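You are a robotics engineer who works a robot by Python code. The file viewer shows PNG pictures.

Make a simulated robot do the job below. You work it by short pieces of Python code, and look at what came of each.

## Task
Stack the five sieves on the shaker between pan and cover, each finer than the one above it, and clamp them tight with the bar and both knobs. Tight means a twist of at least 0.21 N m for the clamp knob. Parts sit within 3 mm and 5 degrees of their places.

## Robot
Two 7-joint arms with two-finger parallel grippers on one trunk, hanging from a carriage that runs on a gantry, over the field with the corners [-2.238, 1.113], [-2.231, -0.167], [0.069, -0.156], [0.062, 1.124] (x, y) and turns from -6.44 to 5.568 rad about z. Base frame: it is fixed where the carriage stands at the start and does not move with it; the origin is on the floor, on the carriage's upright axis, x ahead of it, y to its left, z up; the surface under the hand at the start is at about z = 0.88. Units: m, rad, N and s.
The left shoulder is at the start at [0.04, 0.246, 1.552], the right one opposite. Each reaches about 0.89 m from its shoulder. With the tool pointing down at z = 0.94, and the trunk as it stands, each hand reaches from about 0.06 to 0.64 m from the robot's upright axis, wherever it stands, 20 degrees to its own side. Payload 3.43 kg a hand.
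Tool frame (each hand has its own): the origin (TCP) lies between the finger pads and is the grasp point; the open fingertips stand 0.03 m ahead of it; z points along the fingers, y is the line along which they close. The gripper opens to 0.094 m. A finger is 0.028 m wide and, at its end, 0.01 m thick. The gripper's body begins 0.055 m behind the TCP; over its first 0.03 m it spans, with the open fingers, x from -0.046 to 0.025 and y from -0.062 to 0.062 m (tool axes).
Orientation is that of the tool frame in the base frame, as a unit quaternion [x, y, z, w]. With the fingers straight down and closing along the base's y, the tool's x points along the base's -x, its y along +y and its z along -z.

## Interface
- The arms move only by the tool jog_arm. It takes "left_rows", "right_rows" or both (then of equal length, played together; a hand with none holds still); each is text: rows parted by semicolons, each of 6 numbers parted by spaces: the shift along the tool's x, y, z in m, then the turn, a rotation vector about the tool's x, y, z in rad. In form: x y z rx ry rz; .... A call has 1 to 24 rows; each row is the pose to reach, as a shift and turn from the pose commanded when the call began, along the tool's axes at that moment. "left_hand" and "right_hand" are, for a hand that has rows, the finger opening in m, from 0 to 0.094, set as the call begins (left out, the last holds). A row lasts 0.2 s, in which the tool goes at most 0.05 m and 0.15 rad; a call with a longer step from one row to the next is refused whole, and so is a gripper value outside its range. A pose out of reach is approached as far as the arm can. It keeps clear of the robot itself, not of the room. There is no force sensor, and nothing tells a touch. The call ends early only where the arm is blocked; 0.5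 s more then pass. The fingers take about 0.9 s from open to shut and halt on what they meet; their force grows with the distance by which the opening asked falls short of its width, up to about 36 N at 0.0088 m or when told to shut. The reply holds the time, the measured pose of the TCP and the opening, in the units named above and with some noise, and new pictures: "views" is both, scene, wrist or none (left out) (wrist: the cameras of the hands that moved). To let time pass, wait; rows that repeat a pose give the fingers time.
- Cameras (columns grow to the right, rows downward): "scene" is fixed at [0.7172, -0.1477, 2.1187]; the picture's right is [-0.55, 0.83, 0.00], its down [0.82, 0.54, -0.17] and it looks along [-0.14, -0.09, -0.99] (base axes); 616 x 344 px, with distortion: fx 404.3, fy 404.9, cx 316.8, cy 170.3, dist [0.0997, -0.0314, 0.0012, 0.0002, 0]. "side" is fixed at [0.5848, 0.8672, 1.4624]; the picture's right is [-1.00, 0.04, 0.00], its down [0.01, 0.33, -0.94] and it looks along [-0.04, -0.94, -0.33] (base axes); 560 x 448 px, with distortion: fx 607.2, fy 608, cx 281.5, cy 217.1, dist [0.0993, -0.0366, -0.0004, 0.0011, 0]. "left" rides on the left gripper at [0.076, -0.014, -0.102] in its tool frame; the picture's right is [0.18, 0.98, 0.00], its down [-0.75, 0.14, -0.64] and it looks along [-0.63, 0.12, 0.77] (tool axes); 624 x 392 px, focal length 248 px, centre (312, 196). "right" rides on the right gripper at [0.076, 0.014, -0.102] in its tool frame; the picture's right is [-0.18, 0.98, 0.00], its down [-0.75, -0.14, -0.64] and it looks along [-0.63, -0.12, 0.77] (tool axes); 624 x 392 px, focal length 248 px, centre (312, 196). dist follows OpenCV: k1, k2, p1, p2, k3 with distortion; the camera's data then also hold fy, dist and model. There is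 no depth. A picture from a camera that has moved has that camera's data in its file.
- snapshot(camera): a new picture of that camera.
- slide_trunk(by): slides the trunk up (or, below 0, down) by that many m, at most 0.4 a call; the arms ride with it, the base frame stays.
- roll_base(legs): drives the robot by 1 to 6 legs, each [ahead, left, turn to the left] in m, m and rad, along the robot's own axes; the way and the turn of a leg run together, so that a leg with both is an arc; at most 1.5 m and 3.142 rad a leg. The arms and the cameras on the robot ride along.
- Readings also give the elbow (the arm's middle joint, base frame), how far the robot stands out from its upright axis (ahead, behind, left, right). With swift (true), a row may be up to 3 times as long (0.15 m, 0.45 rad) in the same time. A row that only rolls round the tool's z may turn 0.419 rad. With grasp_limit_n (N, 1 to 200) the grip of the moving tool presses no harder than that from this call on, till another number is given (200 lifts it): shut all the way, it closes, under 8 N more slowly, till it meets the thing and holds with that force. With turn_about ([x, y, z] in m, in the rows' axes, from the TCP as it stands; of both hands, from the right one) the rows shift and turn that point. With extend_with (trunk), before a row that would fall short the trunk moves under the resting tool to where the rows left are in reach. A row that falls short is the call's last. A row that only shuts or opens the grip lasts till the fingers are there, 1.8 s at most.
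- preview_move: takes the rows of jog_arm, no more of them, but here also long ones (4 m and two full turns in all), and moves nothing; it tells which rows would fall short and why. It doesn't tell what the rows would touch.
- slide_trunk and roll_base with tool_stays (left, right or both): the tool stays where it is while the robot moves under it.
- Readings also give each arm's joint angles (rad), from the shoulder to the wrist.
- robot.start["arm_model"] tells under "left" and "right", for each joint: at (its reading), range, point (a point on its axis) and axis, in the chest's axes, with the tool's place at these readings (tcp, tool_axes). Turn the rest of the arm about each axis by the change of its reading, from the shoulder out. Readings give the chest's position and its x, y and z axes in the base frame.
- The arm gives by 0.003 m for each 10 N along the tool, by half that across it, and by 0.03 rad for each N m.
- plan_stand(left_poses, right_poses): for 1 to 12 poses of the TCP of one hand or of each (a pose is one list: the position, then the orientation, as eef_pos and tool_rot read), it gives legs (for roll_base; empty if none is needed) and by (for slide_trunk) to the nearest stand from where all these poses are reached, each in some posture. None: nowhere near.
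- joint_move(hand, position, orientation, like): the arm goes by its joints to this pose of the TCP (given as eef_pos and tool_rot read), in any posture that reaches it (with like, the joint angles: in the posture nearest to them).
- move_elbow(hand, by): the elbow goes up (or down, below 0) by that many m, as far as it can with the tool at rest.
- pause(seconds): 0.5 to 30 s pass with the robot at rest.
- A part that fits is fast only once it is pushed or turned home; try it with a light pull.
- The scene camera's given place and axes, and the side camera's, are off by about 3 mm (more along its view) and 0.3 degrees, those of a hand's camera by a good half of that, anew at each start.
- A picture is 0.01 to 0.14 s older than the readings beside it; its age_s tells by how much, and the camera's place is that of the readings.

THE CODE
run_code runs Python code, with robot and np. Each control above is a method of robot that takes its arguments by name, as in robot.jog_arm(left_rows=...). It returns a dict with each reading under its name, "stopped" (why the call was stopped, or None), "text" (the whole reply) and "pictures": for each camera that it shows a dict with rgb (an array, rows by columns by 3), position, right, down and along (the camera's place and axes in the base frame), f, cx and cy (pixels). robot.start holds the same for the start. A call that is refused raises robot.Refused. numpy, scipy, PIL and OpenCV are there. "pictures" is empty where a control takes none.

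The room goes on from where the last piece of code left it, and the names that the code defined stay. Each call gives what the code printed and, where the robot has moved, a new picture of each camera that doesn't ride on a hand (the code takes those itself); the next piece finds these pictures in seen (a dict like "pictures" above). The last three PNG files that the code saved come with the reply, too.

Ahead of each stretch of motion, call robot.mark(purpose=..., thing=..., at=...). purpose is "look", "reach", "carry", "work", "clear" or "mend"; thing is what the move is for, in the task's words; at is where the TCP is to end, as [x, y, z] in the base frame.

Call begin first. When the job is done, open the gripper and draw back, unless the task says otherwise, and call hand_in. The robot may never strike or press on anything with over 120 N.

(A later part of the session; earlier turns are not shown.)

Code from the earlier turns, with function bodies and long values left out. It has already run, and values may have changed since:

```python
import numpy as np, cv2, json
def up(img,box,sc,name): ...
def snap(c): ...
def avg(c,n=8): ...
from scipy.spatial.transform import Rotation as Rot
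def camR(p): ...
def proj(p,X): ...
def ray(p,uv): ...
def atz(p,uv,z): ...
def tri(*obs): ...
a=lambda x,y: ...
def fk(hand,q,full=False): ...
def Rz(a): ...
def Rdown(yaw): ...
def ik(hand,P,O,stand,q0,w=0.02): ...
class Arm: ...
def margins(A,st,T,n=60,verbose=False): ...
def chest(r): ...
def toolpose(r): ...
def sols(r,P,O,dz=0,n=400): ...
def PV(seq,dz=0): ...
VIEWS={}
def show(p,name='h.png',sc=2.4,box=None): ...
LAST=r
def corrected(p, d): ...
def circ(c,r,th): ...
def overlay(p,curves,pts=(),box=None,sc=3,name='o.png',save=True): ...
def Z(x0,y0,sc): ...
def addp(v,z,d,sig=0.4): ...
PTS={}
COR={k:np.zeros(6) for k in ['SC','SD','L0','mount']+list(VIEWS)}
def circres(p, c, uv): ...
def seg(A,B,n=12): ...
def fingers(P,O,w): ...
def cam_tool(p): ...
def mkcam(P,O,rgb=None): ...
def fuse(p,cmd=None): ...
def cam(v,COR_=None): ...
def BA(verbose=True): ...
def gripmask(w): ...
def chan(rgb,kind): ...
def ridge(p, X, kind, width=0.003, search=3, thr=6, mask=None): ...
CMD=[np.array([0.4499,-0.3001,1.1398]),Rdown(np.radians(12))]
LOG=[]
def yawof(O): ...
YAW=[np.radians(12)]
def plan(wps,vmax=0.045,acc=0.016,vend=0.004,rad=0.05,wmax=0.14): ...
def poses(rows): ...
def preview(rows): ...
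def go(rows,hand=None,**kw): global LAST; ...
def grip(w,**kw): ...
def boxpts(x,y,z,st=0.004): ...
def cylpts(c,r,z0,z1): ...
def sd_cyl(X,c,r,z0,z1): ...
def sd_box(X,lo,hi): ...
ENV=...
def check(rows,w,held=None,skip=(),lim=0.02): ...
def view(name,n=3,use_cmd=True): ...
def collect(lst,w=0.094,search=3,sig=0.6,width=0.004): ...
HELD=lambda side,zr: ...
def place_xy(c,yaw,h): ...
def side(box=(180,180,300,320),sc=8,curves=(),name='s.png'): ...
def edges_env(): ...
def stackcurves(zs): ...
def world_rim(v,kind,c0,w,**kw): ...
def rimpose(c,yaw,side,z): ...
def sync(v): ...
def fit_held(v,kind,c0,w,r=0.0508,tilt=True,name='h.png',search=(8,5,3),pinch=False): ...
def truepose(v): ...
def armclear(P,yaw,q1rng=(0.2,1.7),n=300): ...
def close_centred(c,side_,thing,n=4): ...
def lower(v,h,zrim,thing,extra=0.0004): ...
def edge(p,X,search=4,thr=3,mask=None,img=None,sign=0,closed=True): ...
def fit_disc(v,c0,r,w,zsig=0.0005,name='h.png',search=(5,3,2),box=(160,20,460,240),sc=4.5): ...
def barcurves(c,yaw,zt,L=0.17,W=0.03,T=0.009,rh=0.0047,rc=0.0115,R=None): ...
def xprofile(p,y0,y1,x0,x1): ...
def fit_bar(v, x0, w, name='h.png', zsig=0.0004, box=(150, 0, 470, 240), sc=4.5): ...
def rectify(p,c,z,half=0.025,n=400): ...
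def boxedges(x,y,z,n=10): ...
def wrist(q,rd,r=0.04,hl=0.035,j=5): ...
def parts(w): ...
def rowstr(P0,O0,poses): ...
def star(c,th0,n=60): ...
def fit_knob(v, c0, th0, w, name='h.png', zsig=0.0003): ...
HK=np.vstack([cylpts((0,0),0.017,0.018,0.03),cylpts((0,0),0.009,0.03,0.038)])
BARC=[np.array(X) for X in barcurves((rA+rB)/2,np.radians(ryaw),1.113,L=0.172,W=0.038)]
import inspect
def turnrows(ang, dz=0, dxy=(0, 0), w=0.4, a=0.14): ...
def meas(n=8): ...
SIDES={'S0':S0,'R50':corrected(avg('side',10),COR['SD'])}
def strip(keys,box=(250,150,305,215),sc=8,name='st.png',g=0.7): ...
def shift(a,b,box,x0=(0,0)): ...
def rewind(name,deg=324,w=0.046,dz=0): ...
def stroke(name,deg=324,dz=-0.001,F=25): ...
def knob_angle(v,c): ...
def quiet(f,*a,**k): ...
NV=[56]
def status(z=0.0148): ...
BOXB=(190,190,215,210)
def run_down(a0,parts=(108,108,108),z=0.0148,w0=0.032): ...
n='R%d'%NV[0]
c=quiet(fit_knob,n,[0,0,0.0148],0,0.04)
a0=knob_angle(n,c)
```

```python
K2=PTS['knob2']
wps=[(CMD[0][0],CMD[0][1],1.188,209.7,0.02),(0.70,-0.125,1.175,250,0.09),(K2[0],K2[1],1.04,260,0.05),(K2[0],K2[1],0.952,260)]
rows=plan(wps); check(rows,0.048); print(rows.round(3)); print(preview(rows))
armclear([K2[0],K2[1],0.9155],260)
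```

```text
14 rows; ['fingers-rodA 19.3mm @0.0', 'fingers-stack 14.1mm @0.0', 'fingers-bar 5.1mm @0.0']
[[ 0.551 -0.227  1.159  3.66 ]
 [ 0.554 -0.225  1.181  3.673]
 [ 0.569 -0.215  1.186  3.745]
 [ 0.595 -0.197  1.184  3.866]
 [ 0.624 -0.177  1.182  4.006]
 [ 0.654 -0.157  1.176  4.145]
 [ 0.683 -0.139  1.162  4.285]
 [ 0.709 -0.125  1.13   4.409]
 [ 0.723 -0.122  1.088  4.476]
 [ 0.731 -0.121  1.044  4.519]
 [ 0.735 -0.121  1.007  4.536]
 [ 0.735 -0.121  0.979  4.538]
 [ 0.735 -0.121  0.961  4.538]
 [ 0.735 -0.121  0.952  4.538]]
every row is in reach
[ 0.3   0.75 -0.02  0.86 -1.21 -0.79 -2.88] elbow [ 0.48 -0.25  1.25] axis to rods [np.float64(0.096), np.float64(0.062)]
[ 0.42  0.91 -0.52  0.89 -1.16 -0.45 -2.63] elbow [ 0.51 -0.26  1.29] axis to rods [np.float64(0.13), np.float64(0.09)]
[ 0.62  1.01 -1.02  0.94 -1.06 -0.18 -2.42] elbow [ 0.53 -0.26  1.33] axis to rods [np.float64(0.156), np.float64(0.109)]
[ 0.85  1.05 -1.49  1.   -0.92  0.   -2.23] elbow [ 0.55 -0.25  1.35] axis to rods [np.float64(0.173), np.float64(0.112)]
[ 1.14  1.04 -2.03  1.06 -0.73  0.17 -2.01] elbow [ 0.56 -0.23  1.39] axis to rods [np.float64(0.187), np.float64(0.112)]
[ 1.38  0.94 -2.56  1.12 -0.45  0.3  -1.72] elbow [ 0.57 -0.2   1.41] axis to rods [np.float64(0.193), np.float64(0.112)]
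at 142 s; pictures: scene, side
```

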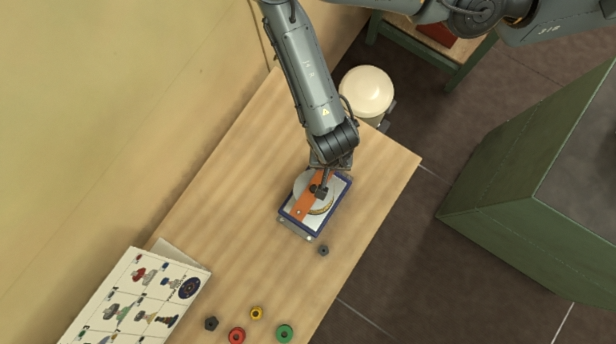

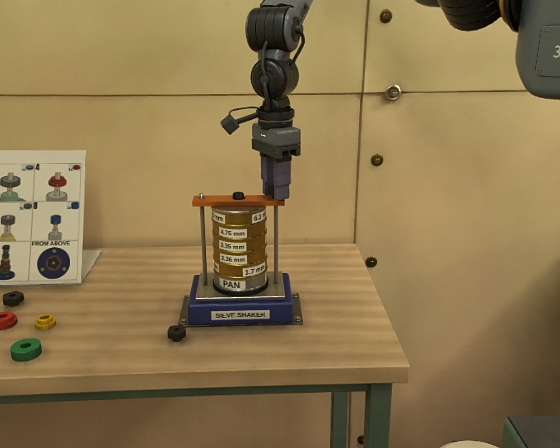

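```python
for c,O,e,er,r in LOG:
    if c[2]<1.02: print(c.round(3),round(np.degrees(np.arctan2(-O[1,0],-O[0,0]))%360),r['right_joint angles'],r['right_elbow'],r['chest position'][2],(e*1000).round(1))
print(robot.start['arm_model']['right'])
```

```text
[ 0.434 -0.285  0.922] 12 [1.065, 1.546, -2.494, 1.97, -0.157, -0.405, 2.251] [0.4937, -0.3876, 1.4489] 1.486 [-0.8  1.4 -2.9]
[ 0.433 -0.284  0.92 ] 12 [1.065, 1.546, -2.494, 1.97, -0.157, -0.405, 2.251] [0.4937, -0.3876, 1.4489] 1.486 [ 0.2 -0.1 -0.6]
[ 0.629 -0.277  0.991] 12 [0.962, 1.644, -1.824, 1.667, -0.71, -0.031, 2.171] [0.4866, -0.3964, 1.4767] 1.4864 [ 1.3 -3.   3.4]
[ 0.629 -0.276  0.977] 12 [0.941, 1.604, -1.838, 1.637, -0.675, -0.031, 2.183] [0.4935, -0.3903, 1.4684] 1.4868 [1.2 0.6 2.6]
[ 0.629 -0.276  0.977] 12 [0.937, 1.6, -1.841, 1.628, -0.668, -0.028, 2.182] [0.4934, -0.3902, 1.4672] 1.4877 [ 1.9 -4.2  1. ]
[ 0.809 -0.067  0.924] 65 [1.045, 0.571, -2.231, 0.23, -0.728, 0.679, 1.381] [0.5283, -0.0956, 1.3186] 1.4852 [ 1.5  2.7 -0.8]
[ 0.809 -0.064  0.924] 65 [1.045, 0.572, -2.217, 0.232, -0.737, 0.67, 1.368] [0.5295, -0.094, 1.3207] 1.4852 [-0.9  0.4 -0.8]
[ 0.619 -0.179  1.01 ] 0 [0.96, 1.529, -1.658, 1.784, -0.888, -0.161, 2.573] [0.5092, -0.3696, 1.4561] 1.4854 [ 0.5 -0.4  0.4]
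[ 0.619 -0.179  1.01 ] 0 [0.958, 1.529, -1.66, 1.782, -0.885, -0.161, 2.578] [0.5092, -0.3696, 1.4561] 1.4853 [-0.7 -0.1 -1. ]
[ 0.442 -0.436  0.926] 10 [0.885, 1.691, -2.55, 1.735, 0.089, -0.087, 2.098] [0.4637, -0.4224, 1.476] 1.4832 [-0.4 -2.2  1.9]
[ 0.441 -0.438  0.927] 10 [0.885, 1.691, -2.55, 1.735, 0.091, -0.087, 2.098] [0.4637, -0.4224, 1.476] 1.4832 [-0.2 -0.8  0.1]
[ 0.792 -0.195  0.924] 355 [0.838, 0.909, -1.381, 0.435, -1.002, 0.171, 1.998] [0.543, -0.2056, 1.3338] 1.4852 [-1.5  0.6 -3.4]
[ 0.792 -0.195  0.922] 355 [0.857, 0.876, -1.417, 0.365, -1.004, 0.209, 1.981] [0.5451, -0.1973, 1.333] 1.4851 [ 1.8  0.8 -0.2]
[ 0.742 -0.418  0.926] 50 [0.468, 1.216, -1.426, 0.56, -0.703, 0.503, 1.059] [0.5097, -0.3262, 1.3585] 1.4879 [ 0.  -0.2  1.1]
[ 0.742 -0.417  0.925] 50 [0.469, 1.206, -1.431, 0.546, -0.702, 0.506, 1.058] [0.5114, -0.3223, 1.3561] 1.4879 [ 0.1 -1.  -0.6]
[ 0.464 -0.117  0.925] 55 [0.421, 1.297, -1.363, 1.969, -0.754, -0.557, 1.812] [0.5115, -0.3422, 1.3724] 1.4814 [ 0.9 -0.3 -1.5]
[ 0.464 -0.117  0.924] 55 [0.421, 1.295, -1.363, 1.967, -0.754, -0.555, 1.812] [0.5115, -0.3422, 1.3724] 1.4814 [ 1.2 -0.  -0.6]
[ 0.604 -0.454  0.924] 8 [0.606, 1.578, -2.026, 1.306, -0.157, 0.269, 2.194] [0.4904, -0.3929, 1.4486] 1.4792 [ 2.6 -0.2 -0.2]
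[ 0.606 -0.455  0.922] 8 [0.6, 1.576, -2.028, 1.311, -0.148, 0.264, 2.197] [0.4904, -0.3929, 1.4486] 1.4792 [-2.2  0.3  0.9]
[ 0.619 -0.053  0.912] 0 [0.51, 1.044, -1.061, 1.403, -1.021, -0.368, 2.492] [0.5153, -0.2776, 1.3214] 1.4844 [ 1.9  0.5 -1.5]
[ 0.62  -0.053  0.91 ] 0 [0.504, 1.047, -1.061, 1.41, -1.019, -0.37, 2.496] [0.5187, -0.278, 1.3243] 1.4844 [-0.5  0.4  0.3]
[ 0.581 -0.12   0.962] 270 [0.274, 1.312, -0.92, 1.759, -0.984, -0.36, -2.103] [0.5072, -0.3506, 1.3797] 1.4827 [-1.7  0.7 -2.1]
[ 0.581 -0.123  0.916] 270 [0.297, 1.239, -1.009, 1.637, -0.894, -0.36, -2.182] [0.5036, -0.3385, 1.3552] 1.4824 [ 1.6 -0.7  0.3]
[ 0.581 -0.123  0.916] 270 [0.295, 1.239, -1.009, 1.637, -0.894, -0.36, -2.182] [0.5036, -0.3385, 1.3552] 1.4823 [ 1.7 -0.9  0.3]
{'at': [-0.42761, 2.14955, -0.12357, 2.23664, -0.78522, 0.07906, 2.36335], 'range': [[-1.15192, 2.96706], [-0.40143, 2.56563], [-2.56563, 2.56563], [0.03491, 2.51327], [-1.46608, 1.46608], [-2.00713, 2.00713], [-3.00197, 3.00197]], 'point': [[0.04, -0.1732, 0.0], [0.04, -0.2462, 0.0], [0.0631, -0.3313, 0.0506], [0.1437, -0.5319, 0.1528], [0.3177, -0.4225, -0.0442], [0.3221, -0.4268, -0.1222], [0.3222, -0.4268, -0.1772]], 'axis': [[0.0, -1.0, 0.0], [-0.9099, 0.0, 0.4147], [0.2268, -0.8372, 0.4977], [0.4568, 0.5427, 0.7048], [0.7097, -0.7, 0.0791], [0.7022, 0.712, 0.0001], [0.0001, 0.0, -1.0]], 'slides': [False, False, False, False, False, False, False], 'tcp': [0.3222, -0.4268, -0.3122], 'tool_axes': [[-1.0, 0.0003, -0.0001], [0.0003, 1.0, 0.0], [0.0001, 0.0, -1.0]]}
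at 142 s; pictures: none, as the robot has not moved
```

```python
robot.mark(purpose='clear',thing='clamp knob',at=[0.551,-0.227,1.185])
grip(0.048)
robot.mark(purpose='reach',thing='second clamp knob',at=[float(K2[0]),float(K2[1]),0.9155])
r=go(rows)
NV[0]+=1; n='R%d'%NV[0]; v=view(n,use_cmd=False); P=v['T'][0]; print(n,P); SIDES[n]=corrected(avg('side',6),COR['SD'])
pc=cam(n); 
def z3f(u,w): return (60+u/3,w/3)
overlay(pc,[circ(np.r_[K2,0],0.0041) if False else star(K2,np.radians(26))],box=(60,0,560,260),sc=3,name='o.png')
print((shift('S0',n,BOXB)/0.535).round(2))
```

```text
t 143.2 n 1 pos [ 0.5498 -0.2262  1.1481] err mm [-1.1  0.6 -0. ] mrad [ 4.9 -2.8  1.8] w 0.0477 q [0.639, 2.005, -1.21, 2.264, -0.949, -0.04, -0.967] stopped None
t 146.3 n 14 pos [ 0.7343 -0.1195  0.9531] err mm [-0.8  1.3  1.1] mrad [-1.5 -1.3  0.4] w 0.0477 q [0.607, 1.077, -0.955, 1.058, -1.129, -0.215, -2.363] stopped None
R62 [ 0.7345 -0.1198  0.9533]
[ 1.26 -0.5 ]
at 146 s; pictures: scene, side, o.png
```

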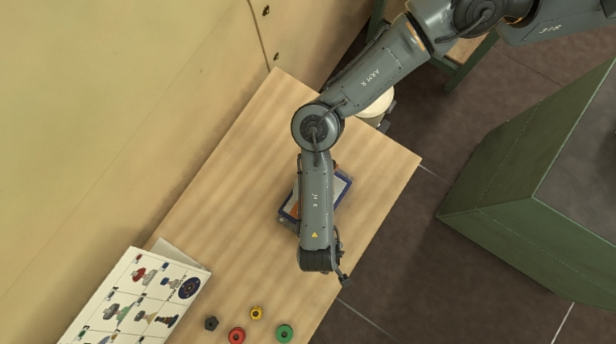

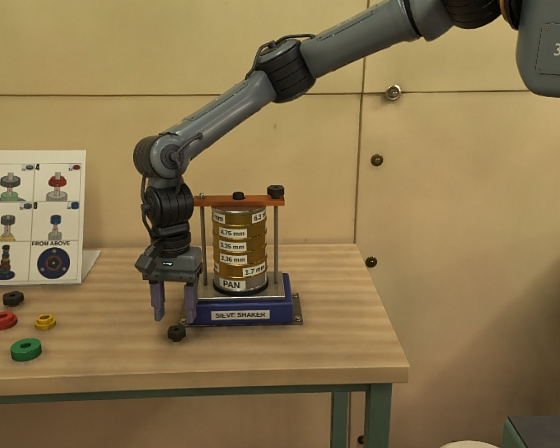

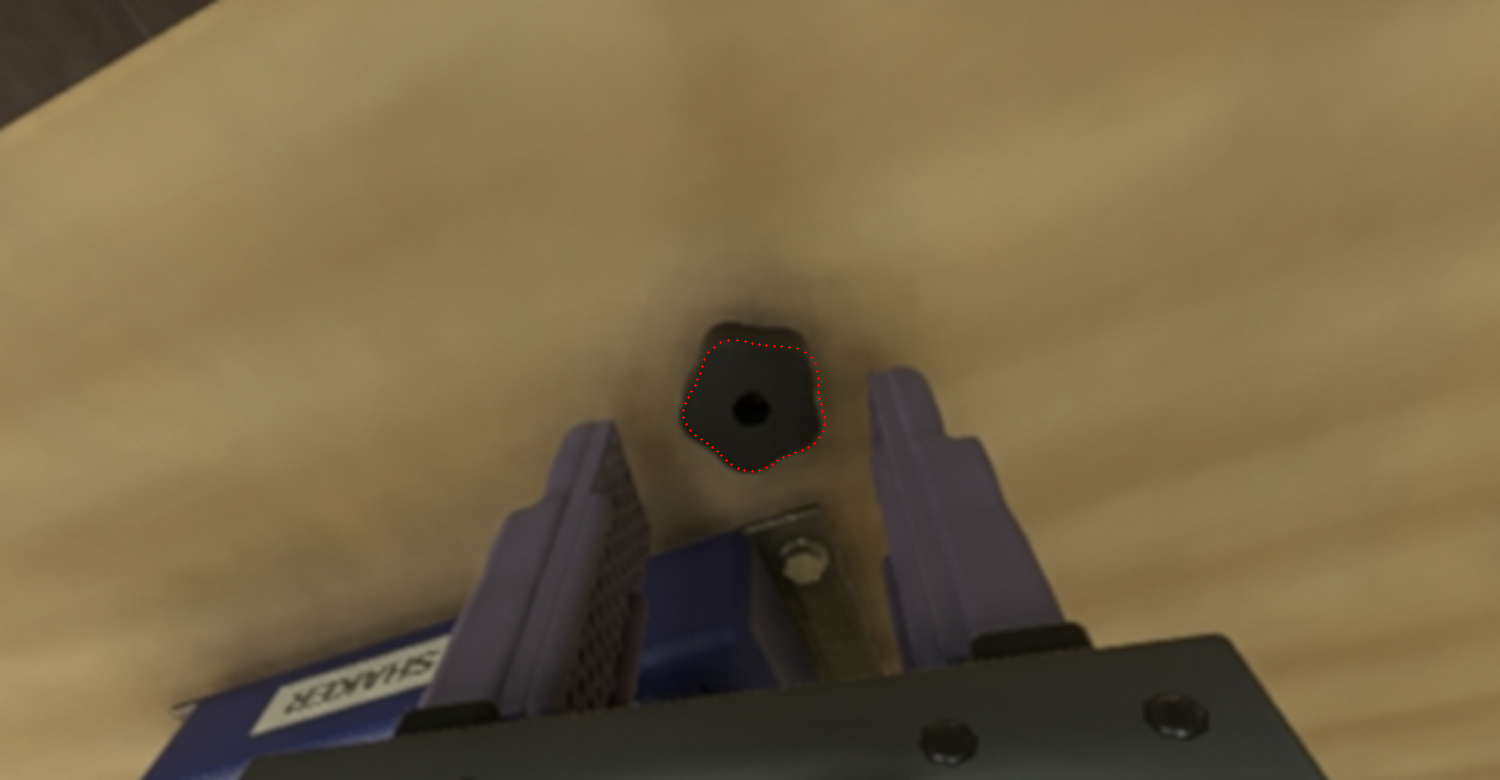

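```python
P,O=VIEWS['R62']['T']; pt=cam('tool'); pt=dict(pt)
from scipy.optimize import least_squares
zc=P[2]-0.898
s=least_squares(lambda x:(proj(pt,np.array([[x[0],x[1],zc]]))[0]-np.array([60+751/3-1/3,409/3-1/3])),[0,0],x_scale=1e-3).x
kw=P+O@np.r_[s,zc]; print(s,kw)
tgt=place_xy(kw,260,(0,-0.0002))-(P-CMD[0])[:2]*0.7; print(tgt)
rows=plan([(tgt[0],tgt[1],0.9150,260)]); check(rows,0.048,skip=('knob2',)); print(preview(rows))
r=go(rows)
NV[0]+=1; n='R%d'%NV[0]; v=view(n,use_cmd=False); P=v['T'][0]; print(n,P)
c=fit_knob(n,[0,0,P[2]-0.898],-np.pi/2,0.048); print(knob_angle(n,c))
```

```text
[-0.0011 -0.0004] [ 0.7339 -0.121   0.898 ]
[ 0.7345 -0.1217]
3 rows; ['fingers-table 7.0mm @3.0']
every row is in reach
t 147.3 n 3 pos [ 0.7348 -0.1204  0.9158] err mm [0.3 1.3 0.8] mrad [-1.5 -1.3 -1.2] w 0.0477 q [0.606, 1.0, -0.991, 0.923, -1.058, -0.197, -2.435] stopped None
R63 [ 0.7346 -0.1211  0.9159]
knob hole in tool [ 0.     -0.0007  0.0179  0.004 ] 34
52.0
at 147 s; pictures: scene, side, h.png
```

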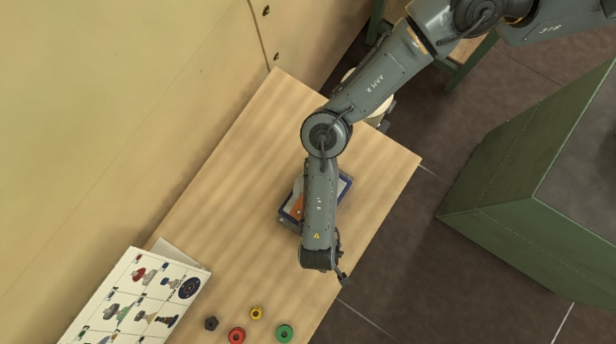

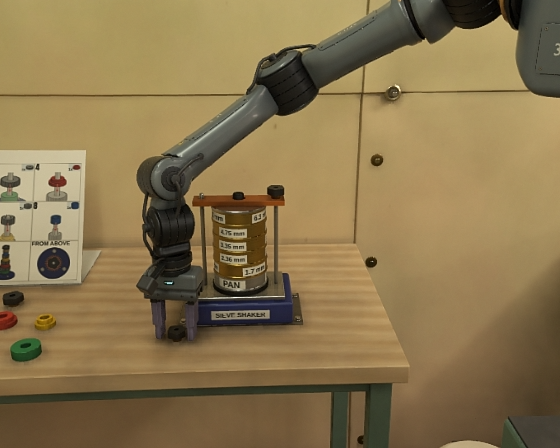

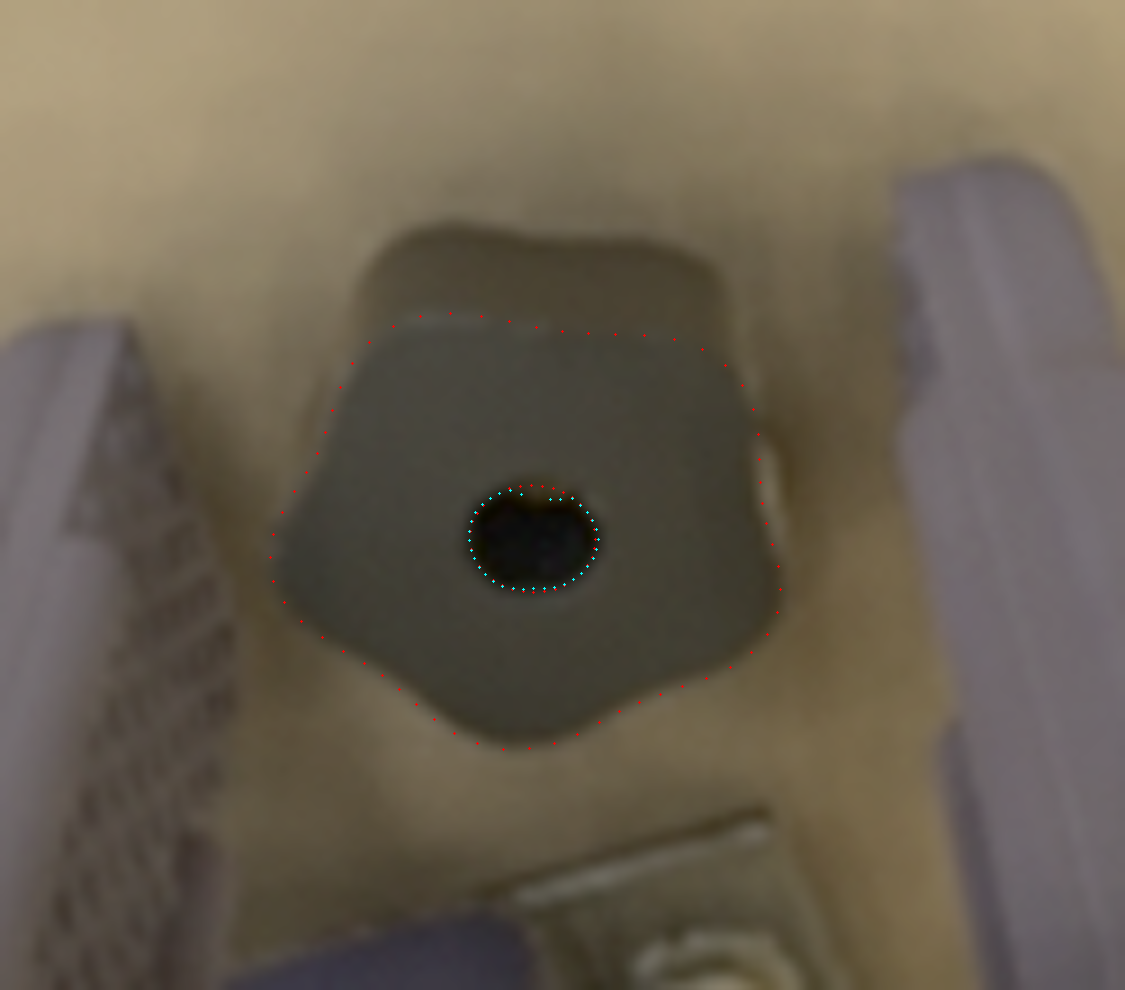

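```python
grip(0.0,grasp_limit_n=25)
NV[0]+=1; n='R%d'%NV[0]; v=view(n,use_cmd=False); P=v['T'][0]; print(n,P)
hk2=fit_knob(n,[0,0,P[2]-0.898],-np.pi/2,0.032); print(knob_angle(n,hk2))
rB=PTS['rodB_top']; YB=302
t=place_xy(rB,YB,hk2); print(t)
ENV.pop('knob2',None)
wps=[(CMD[0][0],CMD[0][1],1.10,272,0.06),(0.722,-0.15,1.20,290,0.05),(t[0],t[1],1.20,YB,0.03),(t[0],t[1],1.170,YB)]
rows=plan(wps); check(rows,0.032,held=HK); print(rows.round(3)); print(preview(rows))
armclear([t[0],t[1],1.16],YB)
for c,O,e,er,r in LOG:
    if c[2]>1.14 and abs(c[0]-0.55)<0.01 and c[2]>1.155: print(c.round(4),r['right_eef_pos'],(e*1000).round(1))
```

```text
t 148.8 n 1 pos [ 0.7349 -0.1207  0.9157] err mm [0.4 1.  0.7] mrad [-1.8 -4.1 -1.2] w 0.0321 q [0.606, 1.0, -0.991, 0.922, -1.058, -0.197, -2.436] stopped None
R64 [ 0.7348 -0.1215  0.9158]
knob hole in tool [ 0.0003 -0.0002  0.0178  0.004 ] 36
53.5
[ 0.6897 -0.2281]
12 rows; ['fingers-rodB 19.2mm @12.0', 'fingers-table 7.0mm @0.0', 'held-rodB 8.4mm @12.0', 'held-table -1.0mm @0.0', 'held-bar 19.0mm @12.0']
[[ 0.734 -0.122  0.926  4.55 ]
 [ 0.734 -0.122  0.952  4.58 ]
 [ 0.734 -0.122  0.993  4.627]
 [ 0.734 -0.122  1.038  4.677]
 [ 0.734 -0.124  1.082  4.741]
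 [ 0.731 -0.13   1.126  4.837]
 [ 0.725 -0.142  1.168  4.966]
 [ 0.716 -0.165  1.194  5.089]
 [ 0.703 -0.197  1.2    5.187]
 [ 0.693 -0.221  1.194  5.251]
 [ 0.69  -0.228  1.179  5.271]
 [ 0.69  -0.228  1.17   5.271]]
right hand would fall short: row 8, 9, 10, 11, 12 (row 8: joint 5 at its end (1 is at the shoulder); short by 0.006 m and 0.017 rad; another posture of the arm reaches the last pose; with extend_with the robot looks for a place from which the rows are in reach)
[ 0.22  1.83 -0.69  1.76 -1.08  0.16 -2.78] elbow [ 0.49 -0.39  1.55] axis to rods [np.float64(0.263), np.float64(0.225)]
[ 0.58  1.75 -0.92  1.74 -1.21  0.09 -2.83] elbow [ 0.48 -0.4   1.52] axis to rods [np.float64(0.263), np.float64(0.225)]
[ 0.8   1.73 -1.1   1.73 -1.27  0.06 -2.85] elbow [ 0.48 -0.4   1.51] axis to rods [np.float64(0.263), np.float64(0.225)]
[ 0.92  1.72 -1.19  1.73 -1.29  0.05 -2.86] elbow [ 0.48 -0.41  1.5 ] axis to rods [np.float64(0.263), np.float64(0.225)]
[ 1.13  1.71 -1.37  1.72 -1.33  0.02 -2.87] elbow [ 0.48 -0.41  1.5 ] axis to rods [np.float64(0.263), np.float64(0.225)]
[ 1.43  1.7  -1.63  1.71 -1.38 -0.01 -2.89] elbow [ 0.48 -0.41  1.48] axis to rods [np.float64(0.263), np.float64(0.225)]
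[ 1.64  1.71 -1.8   1.7  -1.41 -0.03 -2.9 ] elbow [ 0.48 -0.41  1.47] axis to rods [np.float64(0.263), np.float64(0.225)]
[ 0.5497 -0.2283  1.168 ] [0.5486, -0.2282, 1.1685] [-1.1  0.1  0.5]
[ 0.5509 -0.2276  1.156 ] [0.5492, -0.2299, 1.1576] [-1.7 -2.3  1.6]
at 149 s; pictures: scene, side, h.png
```

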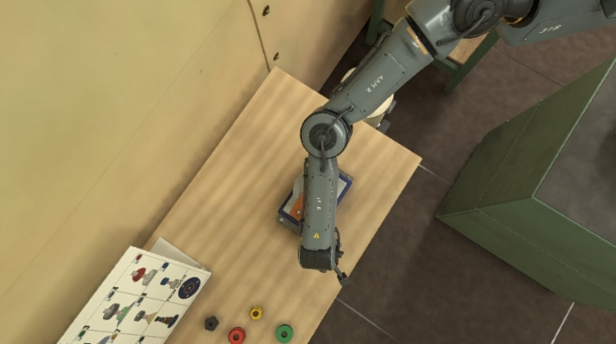

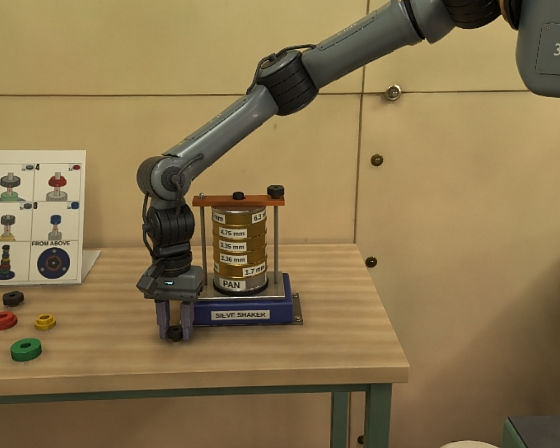

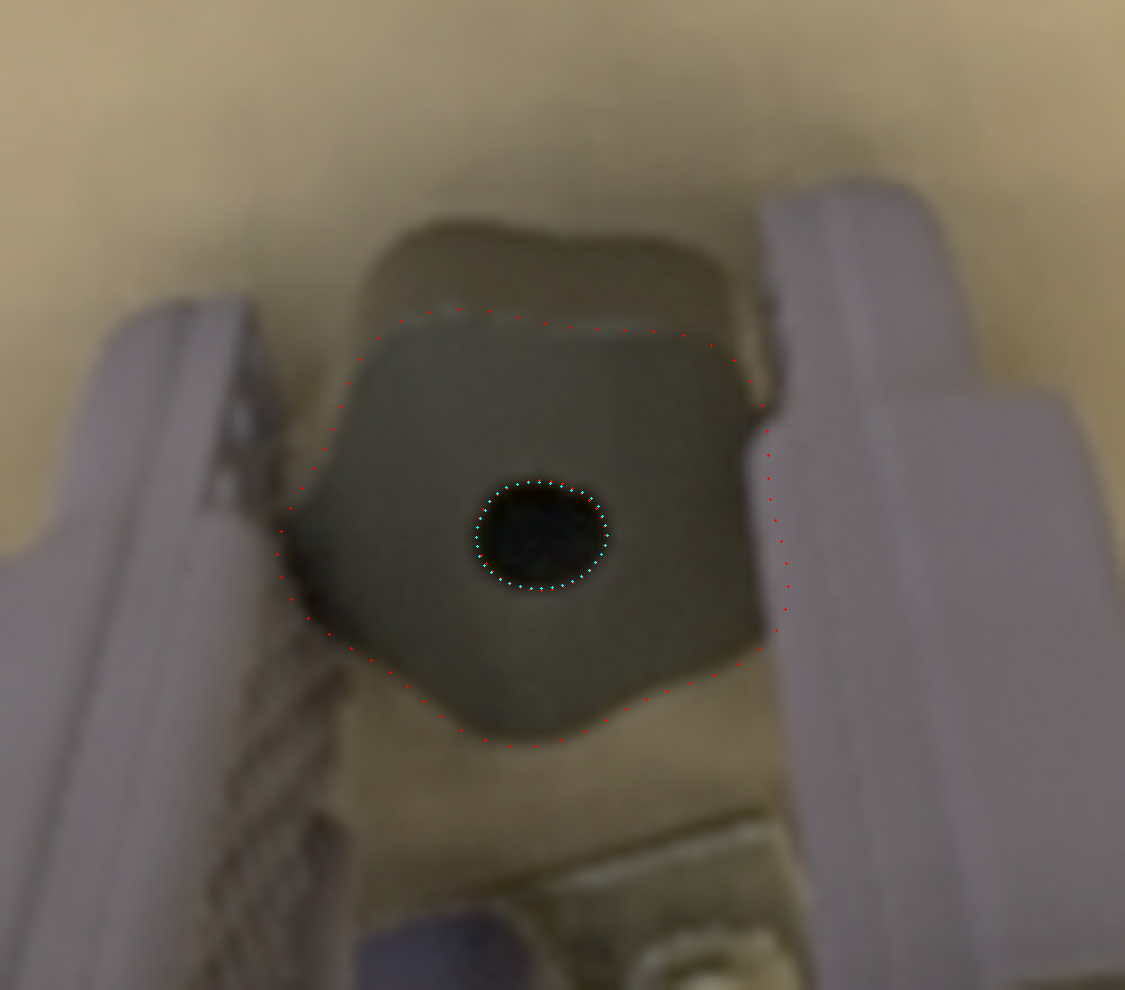

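```python
cands={}
for nm,wps in dict(
 a=[(CMD[0][0],CMD[0][1],0.99,262,0.04),(0.695,-0.145,1.186,285,0.04),(t[0],t[1],1.186,YB,0.015),(t[0],t[1],1.169,YB)],
 b=[(CMD[0][0],CMD[0][1],0.98,262,0.04),(0.69,-0.14,1.184,280,0.05),(t[0],t[1],1.184,YB,0.012),(t[0],t[1],1.169,YB)],
 c=[(CMD[0][0],CMD[0][1],0.97,262,0.03),(0.68,-0.135,1.184,280,0.05),(t[0],t[1],1.184,296,0.012),(t[0],t[1],1.169,296)]).items():
    rows=plan(wps); cands[nm]=rows; print(nm); check(rows,0.032,held=HK,lim=0.03); print(preview(rows))
print(cands['a'].round(3))
```

```text
a
12 rows; ['fingers-rodB 18.4mm @12.0', 'fingers-shaker 25.2mm @1.6', 'fingers-table 7.0mm @0.0', 'fingers-bar 26.0mm @12.0', 'held-rodB 7.6mm @12.0', 'held-shaker 25.9mm @2.2', 'held-table -1.0mm @0.0', 'held-stack 28.2mm @12.0', 'held-bar 18.0mm @12.0']
every row is in reach
b
13 rows; ['fingers-rodB 18.4mm @13.0', 'fingers-shaker 25.0mm @1.9', 'fingers-table 7.0mm @0.0', 'fingers-bar 26.0mm @13.0', 'held-rodB 7.6mm @13.0', 'held-shaker 25.2mm @2.5', 'held-table -1.0mm @0.0', 'held-stack 28.2mm @13.0', 'held-bar 18.0mm @13.0']
every row is in reach
c
12 rows; ['fingers-rodB 18.4mm @12.0', 'fingers-shaker 25.0mm @1.9', 'fingers-table 7.0mm @0.0', 'fingers-bar 26.0mm @12.0', 'held-rodB 7.6mm @12.0', 'held-shaker 25.1mm @2.5', 'held-table -1.0mm @0.0', 'held-stack 28.2mm @12.0', 'held-bar 18.0mm @12.0']
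every row is in reach
[[ 0.734 -0.122  0.926  4.543]
 [ 0.734 -0.122  0.952  4.555]
 [ 0.732 -0.123  0.992  4.591]
 [ 0.725 -0.127  1.035  4.666]
 [ 0.717 -0.132  1.078  4.754]
 [ 0.708 -0.137  1.121  4.842]
 [ 0.7   -0.144  1.161  4.928]
 [ 0.695 -0.162  1.181  5.027]
 [ 0.692 -0.191  1.186  5.138]
 [ 0.691 -0.214  1.186  5.222]
 [ 0.69  -0.227  1.177  5.269]
 [ 0.69  -0.228  1.169  5.271]]
at 149 s; pictures: scene, side
```

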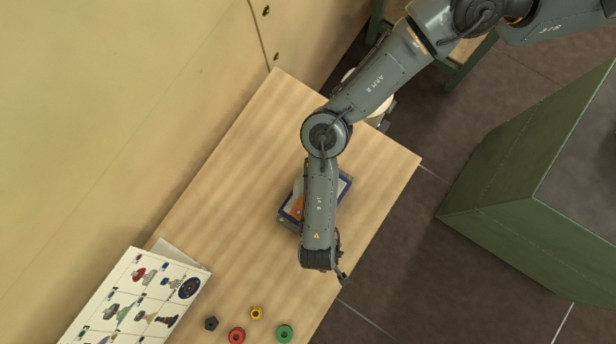

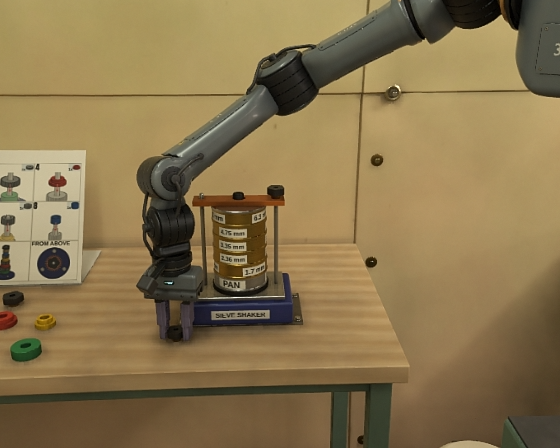

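```python
robot.mark(purpose='carry',thing='second clamp knob',at=[float(t[0]),float(t[1]),1.157])
r=go(cands['a'])
NV[0]+=1; n='R%d'%NV[0]; v=view(n,use_cmd=False); P,O=v['T']; print(n,P); SIDES[n]=corrected(avg('side',10),COR['SD'])
hk2=fit_knob(n,[0,0,0.0178],-np.pi/2,0.032); print(knob_angle(n,hk2))
kb=P+O@np.r_[hk2[:2],0.038]; print('knob bottom',kb,'rod',rB,'off',(kb-rB)*1000)
overlay(cam(n),edges_env()+[circ(np.r_[rB,0][:3],0.004) ],box=(60,0,560,260),sc=3,name='o.png')
overlay(SIDES[n],[circ(kb,0.009),circ(rB,0.004)],box=(175,150,245,215),sc=14,name='s.png')
```

```text
t 155.8 n 12 pos [ 0.6899 -0.2261  1.1679] err mm [ 0.2  2.  -1.1] mrad [ 1.7 -1.  -5.4] w 0.0321 q [1.23, 1.71, -1.428, 1.724, -1.368, 0.016, -2.869] stopped None
R65 [ 0.6896 -0.2259  1.1688]
knob hole in tool [ 0.0001 -0.0004  0.0178  0.0038] 36
51.0
knob bottom [ 0.6893 -0.226   1.1308] rod [ 0.6894 -0.228   1.1239] off [-0.0842  1.9841  6.8856]
Traceback (most recent call last):
  File "code103", line 6, in <module>
    overlay(cam(n),edges_env()+[circ(np.r_[rB,0][:3],0.004) ],box=(60,0,560,260),sc=3,name='o.png')
                                ~~~~^^^^^^^^^^^^^^^^^^^^^^^
TypeError: circ() missing 1 required positional argument: 'th'
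at 156 s; pictures: scene, side, h.png
```

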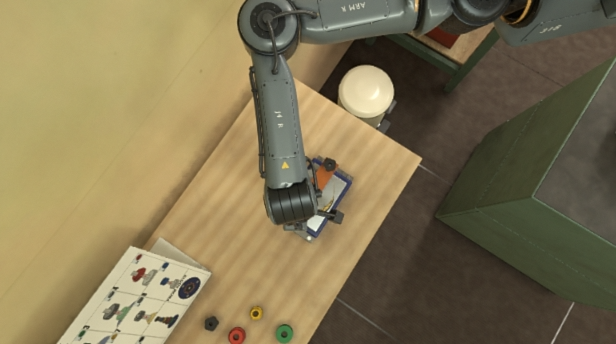

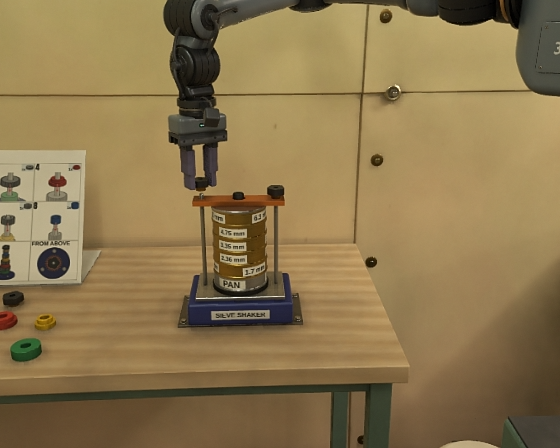

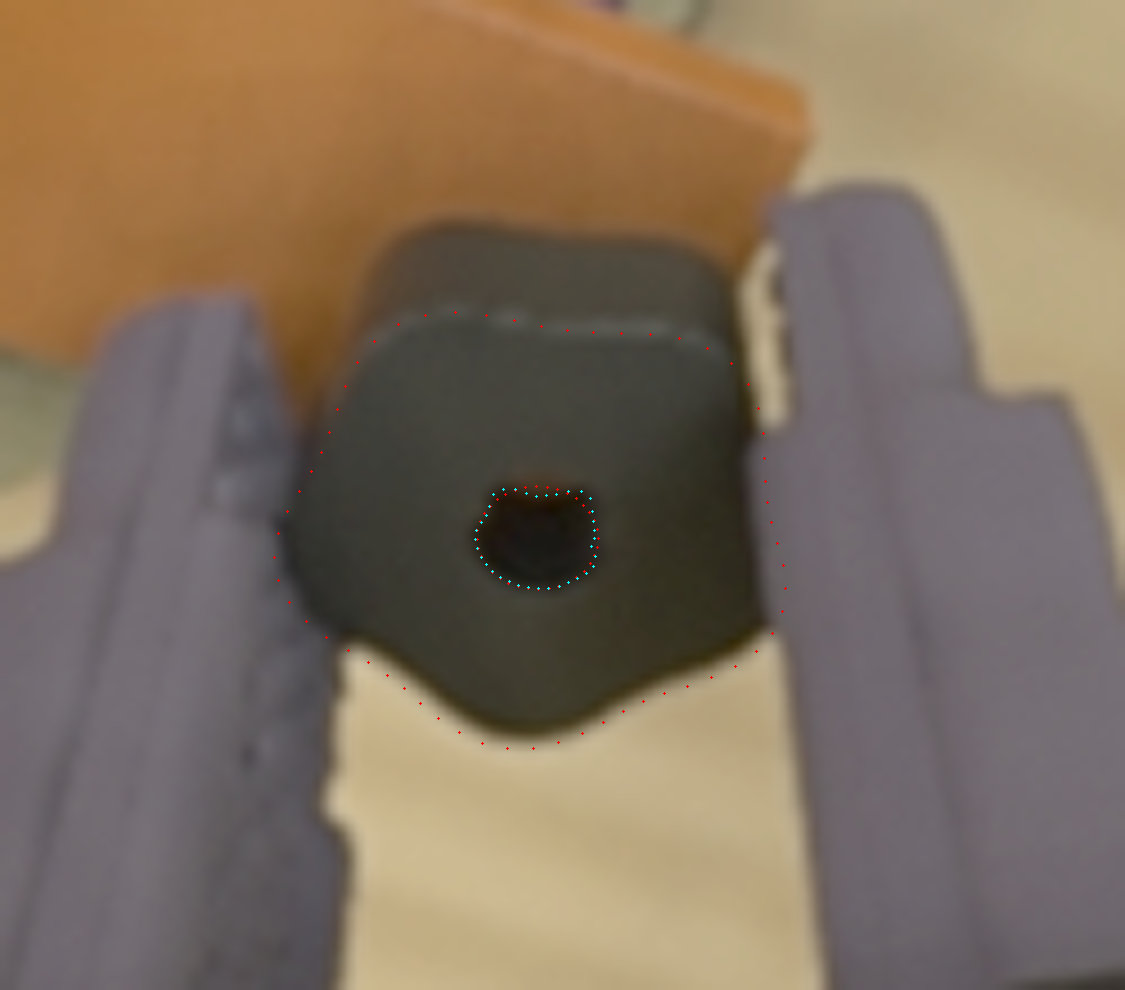

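```python
TH=np.linspace(0,2*np.pi,48)
overlay(cam(n),edges_env()+[circ(rB,0.004,TH)],box=(60,0,560,260),sc=3,name='o.png')
overlay(SIDES[n],[circ(kb,0.009,TH),circ(rB,0.004,TH)],box=(175,150,245,215),sc=14,name='s.png')
overlay(cam('R48'),edges_env(),box=(60,0,560,260),sc=3,name='o2.png')
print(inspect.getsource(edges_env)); print(BARC)
```

```text
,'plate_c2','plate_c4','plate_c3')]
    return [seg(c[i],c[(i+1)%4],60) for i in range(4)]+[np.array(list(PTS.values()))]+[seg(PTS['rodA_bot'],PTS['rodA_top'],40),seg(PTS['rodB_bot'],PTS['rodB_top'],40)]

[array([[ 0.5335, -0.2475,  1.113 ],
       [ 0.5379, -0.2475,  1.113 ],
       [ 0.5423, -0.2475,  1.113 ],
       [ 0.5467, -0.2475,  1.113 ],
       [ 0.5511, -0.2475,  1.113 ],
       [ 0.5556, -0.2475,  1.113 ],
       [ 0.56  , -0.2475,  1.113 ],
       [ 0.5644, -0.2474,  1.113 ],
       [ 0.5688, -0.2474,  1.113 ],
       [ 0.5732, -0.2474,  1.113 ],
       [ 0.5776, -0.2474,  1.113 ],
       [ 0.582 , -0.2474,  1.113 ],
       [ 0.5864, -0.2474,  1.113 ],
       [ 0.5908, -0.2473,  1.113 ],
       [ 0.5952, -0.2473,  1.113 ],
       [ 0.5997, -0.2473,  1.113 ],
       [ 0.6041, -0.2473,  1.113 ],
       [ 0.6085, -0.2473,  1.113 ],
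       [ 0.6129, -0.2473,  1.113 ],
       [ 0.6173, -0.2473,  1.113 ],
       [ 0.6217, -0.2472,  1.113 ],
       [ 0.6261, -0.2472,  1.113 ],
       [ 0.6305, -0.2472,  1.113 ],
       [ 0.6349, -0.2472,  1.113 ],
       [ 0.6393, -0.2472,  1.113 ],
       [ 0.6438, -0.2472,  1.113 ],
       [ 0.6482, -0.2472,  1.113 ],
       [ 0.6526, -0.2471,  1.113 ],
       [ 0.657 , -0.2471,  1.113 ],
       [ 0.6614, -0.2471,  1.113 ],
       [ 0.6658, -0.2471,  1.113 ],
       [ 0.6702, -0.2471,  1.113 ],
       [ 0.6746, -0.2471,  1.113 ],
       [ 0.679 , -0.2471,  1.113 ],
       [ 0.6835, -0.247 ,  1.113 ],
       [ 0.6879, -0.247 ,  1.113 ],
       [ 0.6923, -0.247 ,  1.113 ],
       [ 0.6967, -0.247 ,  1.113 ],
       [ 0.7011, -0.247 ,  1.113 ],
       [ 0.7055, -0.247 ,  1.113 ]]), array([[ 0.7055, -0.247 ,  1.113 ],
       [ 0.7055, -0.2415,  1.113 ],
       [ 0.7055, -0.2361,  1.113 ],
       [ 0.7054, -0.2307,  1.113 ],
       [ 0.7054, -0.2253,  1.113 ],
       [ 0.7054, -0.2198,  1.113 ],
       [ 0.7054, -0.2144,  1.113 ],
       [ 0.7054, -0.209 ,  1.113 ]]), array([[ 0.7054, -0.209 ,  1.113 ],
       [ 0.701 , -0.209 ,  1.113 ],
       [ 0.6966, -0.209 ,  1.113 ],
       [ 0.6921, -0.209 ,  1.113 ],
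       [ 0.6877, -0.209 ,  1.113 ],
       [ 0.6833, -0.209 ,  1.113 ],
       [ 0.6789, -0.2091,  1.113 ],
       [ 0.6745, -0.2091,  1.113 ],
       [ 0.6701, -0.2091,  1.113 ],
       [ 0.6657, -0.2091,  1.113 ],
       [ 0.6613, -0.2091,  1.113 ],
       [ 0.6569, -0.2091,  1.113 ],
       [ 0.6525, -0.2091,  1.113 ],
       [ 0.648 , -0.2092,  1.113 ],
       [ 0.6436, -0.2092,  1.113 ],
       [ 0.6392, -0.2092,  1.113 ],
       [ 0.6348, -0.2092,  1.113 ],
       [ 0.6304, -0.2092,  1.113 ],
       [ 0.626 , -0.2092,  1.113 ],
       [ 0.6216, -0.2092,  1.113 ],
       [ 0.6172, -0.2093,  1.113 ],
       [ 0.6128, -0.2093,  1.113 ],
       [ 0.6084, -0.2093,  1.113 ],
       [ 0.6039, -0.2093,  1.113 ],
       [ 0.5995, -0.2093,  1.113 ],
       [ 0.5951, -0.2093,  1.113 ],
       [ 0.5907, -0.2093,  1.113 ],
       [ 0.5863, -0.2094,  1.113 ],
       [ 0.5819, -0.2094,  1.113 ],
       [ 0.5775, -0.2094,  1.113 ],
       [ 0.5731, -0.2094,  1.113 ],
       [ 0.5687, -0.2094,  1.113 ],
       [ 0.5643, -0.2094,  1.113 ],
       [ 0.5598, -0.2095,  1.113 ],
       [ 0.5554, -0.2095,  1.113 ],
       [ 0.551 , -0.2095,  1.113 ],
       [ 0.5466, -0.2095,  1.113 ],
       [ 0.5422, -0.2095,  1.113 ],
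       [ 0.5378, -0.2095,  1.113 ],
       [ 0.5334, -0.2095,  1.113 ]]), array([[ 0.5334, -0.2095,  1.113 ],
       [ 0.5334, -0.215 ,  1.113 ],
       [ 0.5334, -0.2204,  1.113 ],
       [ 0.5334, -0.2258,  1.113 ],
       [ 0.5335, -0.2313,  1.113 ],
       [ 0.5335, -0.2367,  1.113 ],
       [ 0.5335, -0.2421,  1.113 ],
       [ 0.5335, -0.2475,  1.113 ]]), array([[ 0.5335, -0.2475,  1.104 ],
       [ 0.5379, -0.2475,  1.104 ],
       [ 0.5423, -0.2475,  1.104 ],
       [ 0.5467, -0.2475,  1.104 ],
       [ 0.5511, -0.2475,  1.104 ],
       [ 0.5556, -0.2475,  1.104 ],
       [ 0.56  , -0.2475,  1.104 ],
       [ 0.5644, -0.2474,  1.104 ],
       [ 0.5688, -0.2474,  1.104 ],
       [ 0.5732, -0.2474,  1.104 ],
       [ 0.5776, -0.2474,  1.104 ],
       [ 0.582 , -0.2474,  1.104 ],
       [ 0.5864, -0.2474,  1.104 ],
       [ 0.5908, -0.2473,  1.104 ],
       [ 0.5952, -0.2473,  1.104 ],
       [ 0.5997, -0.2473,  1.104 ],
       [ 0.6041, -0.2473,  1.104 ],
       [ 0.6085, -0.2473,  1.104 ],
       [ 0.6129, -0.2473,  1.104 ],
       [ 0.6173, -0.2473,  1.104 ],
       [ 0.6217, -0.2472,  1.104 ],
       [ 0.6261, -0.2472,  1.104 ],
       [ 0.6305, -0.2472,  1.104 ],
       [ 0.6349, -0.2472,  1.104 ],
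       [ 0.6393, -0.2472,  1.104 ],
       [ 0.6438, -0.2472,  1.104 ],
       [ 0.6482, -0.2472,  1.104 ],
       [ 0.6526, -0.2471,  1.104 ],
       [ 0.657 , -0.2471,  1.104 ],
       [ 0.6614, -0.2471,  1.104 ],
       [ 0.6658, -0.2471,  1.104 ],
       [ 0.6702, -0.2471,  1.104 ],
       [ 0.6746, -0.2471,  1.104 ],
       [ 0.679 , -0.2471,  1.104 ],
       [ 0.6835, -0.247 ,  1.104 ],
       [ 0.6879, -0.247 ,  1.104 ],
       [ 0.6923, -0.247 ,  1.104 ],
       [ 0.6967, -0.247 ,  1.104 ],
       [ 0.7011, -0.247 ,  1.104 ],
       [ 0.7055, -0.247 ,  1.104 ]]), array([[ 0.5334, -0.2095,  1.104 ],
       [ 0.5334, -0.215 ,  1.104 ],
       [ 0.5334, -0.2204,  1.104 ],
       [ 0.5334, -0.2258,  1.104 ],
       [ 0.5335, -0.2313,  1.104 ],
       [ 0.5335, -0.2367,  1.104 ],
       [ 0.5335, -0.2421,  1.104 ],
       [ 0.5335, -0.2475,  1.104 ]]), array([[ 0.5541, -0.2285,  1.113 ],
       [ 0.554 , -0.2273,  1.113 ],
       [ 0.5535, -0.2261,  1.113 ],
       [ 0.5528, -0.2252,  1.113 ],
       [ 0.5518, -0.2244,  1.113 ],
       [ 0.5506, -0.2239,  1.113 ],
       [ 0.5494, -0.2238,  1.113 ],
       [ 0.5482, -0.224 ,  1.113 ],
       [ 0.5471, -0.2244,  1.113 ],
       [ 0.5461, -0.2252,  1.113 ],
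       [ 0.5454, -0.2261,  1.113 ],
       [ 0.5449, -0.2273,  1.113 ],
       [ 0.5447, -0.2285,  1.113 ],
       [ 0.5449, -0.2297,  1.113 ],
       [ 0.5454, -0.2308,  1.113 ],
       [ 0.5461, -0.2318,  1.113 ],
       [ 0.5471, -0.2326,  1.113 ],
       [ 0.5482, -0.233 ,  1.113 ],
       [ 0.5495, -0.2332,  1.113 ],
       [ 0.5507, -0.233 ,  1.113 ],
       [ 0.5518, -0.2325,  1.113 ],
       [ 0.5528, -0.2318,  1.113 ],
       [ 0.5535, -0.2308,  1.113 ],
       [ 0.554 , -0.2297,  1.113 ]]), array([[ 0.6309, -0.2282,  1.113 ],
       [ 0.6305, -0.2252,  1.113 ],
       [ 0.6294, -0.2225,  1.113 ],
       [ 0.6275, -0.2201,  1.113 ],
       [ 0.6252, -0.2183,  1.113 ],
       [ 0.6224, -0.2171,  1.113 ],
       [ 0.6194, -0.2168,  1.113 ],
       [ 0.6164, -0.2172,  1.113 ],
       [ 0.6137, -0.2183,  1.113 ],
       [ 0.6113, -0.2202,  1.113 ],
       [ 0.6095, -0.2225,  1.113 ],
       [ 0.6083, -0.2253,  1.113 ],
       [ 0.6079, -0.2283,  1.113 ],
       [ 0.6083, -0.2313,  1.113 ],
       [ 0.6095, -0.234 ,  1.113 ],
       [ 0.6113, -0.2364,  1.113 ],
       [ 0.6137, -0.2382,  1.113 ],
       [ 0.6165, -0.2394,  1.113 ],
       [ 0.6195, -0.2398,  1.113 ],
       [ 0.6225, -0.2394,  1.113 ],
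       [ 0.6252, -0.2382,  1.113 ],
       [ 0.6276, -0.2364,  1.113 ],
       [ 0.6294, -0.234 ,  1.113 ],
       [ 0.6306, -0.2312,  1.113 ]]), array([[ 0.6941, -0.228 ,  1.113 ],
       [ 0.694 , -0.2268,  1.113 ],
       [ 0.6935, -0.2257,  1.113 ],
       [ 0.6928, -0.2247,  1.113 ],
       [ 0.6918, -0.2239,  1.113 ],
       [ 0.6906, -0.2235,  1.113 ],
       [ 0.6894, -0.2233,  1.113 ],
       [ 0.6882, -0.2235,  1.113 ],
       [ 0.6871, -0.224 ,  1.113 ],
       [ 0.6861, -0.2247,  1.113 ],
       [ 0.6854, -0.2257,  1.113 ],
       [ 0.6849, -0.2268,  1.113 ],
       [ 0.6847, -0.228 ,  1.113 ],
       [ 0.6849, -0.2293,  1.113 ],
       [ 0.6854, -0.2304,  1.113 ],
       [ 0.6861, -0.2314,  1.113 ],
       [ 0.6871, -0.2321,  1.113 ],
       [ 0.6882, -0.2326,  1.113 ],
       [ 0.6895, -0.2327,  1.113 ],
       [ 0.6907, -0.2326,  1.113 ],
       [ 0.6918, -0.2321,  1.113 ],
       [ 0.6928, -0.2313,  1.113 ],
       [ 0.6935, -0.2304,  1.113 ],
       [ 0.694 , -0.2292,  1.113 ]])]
at 156 s; pictures: o.png, s.png, o2.png
```

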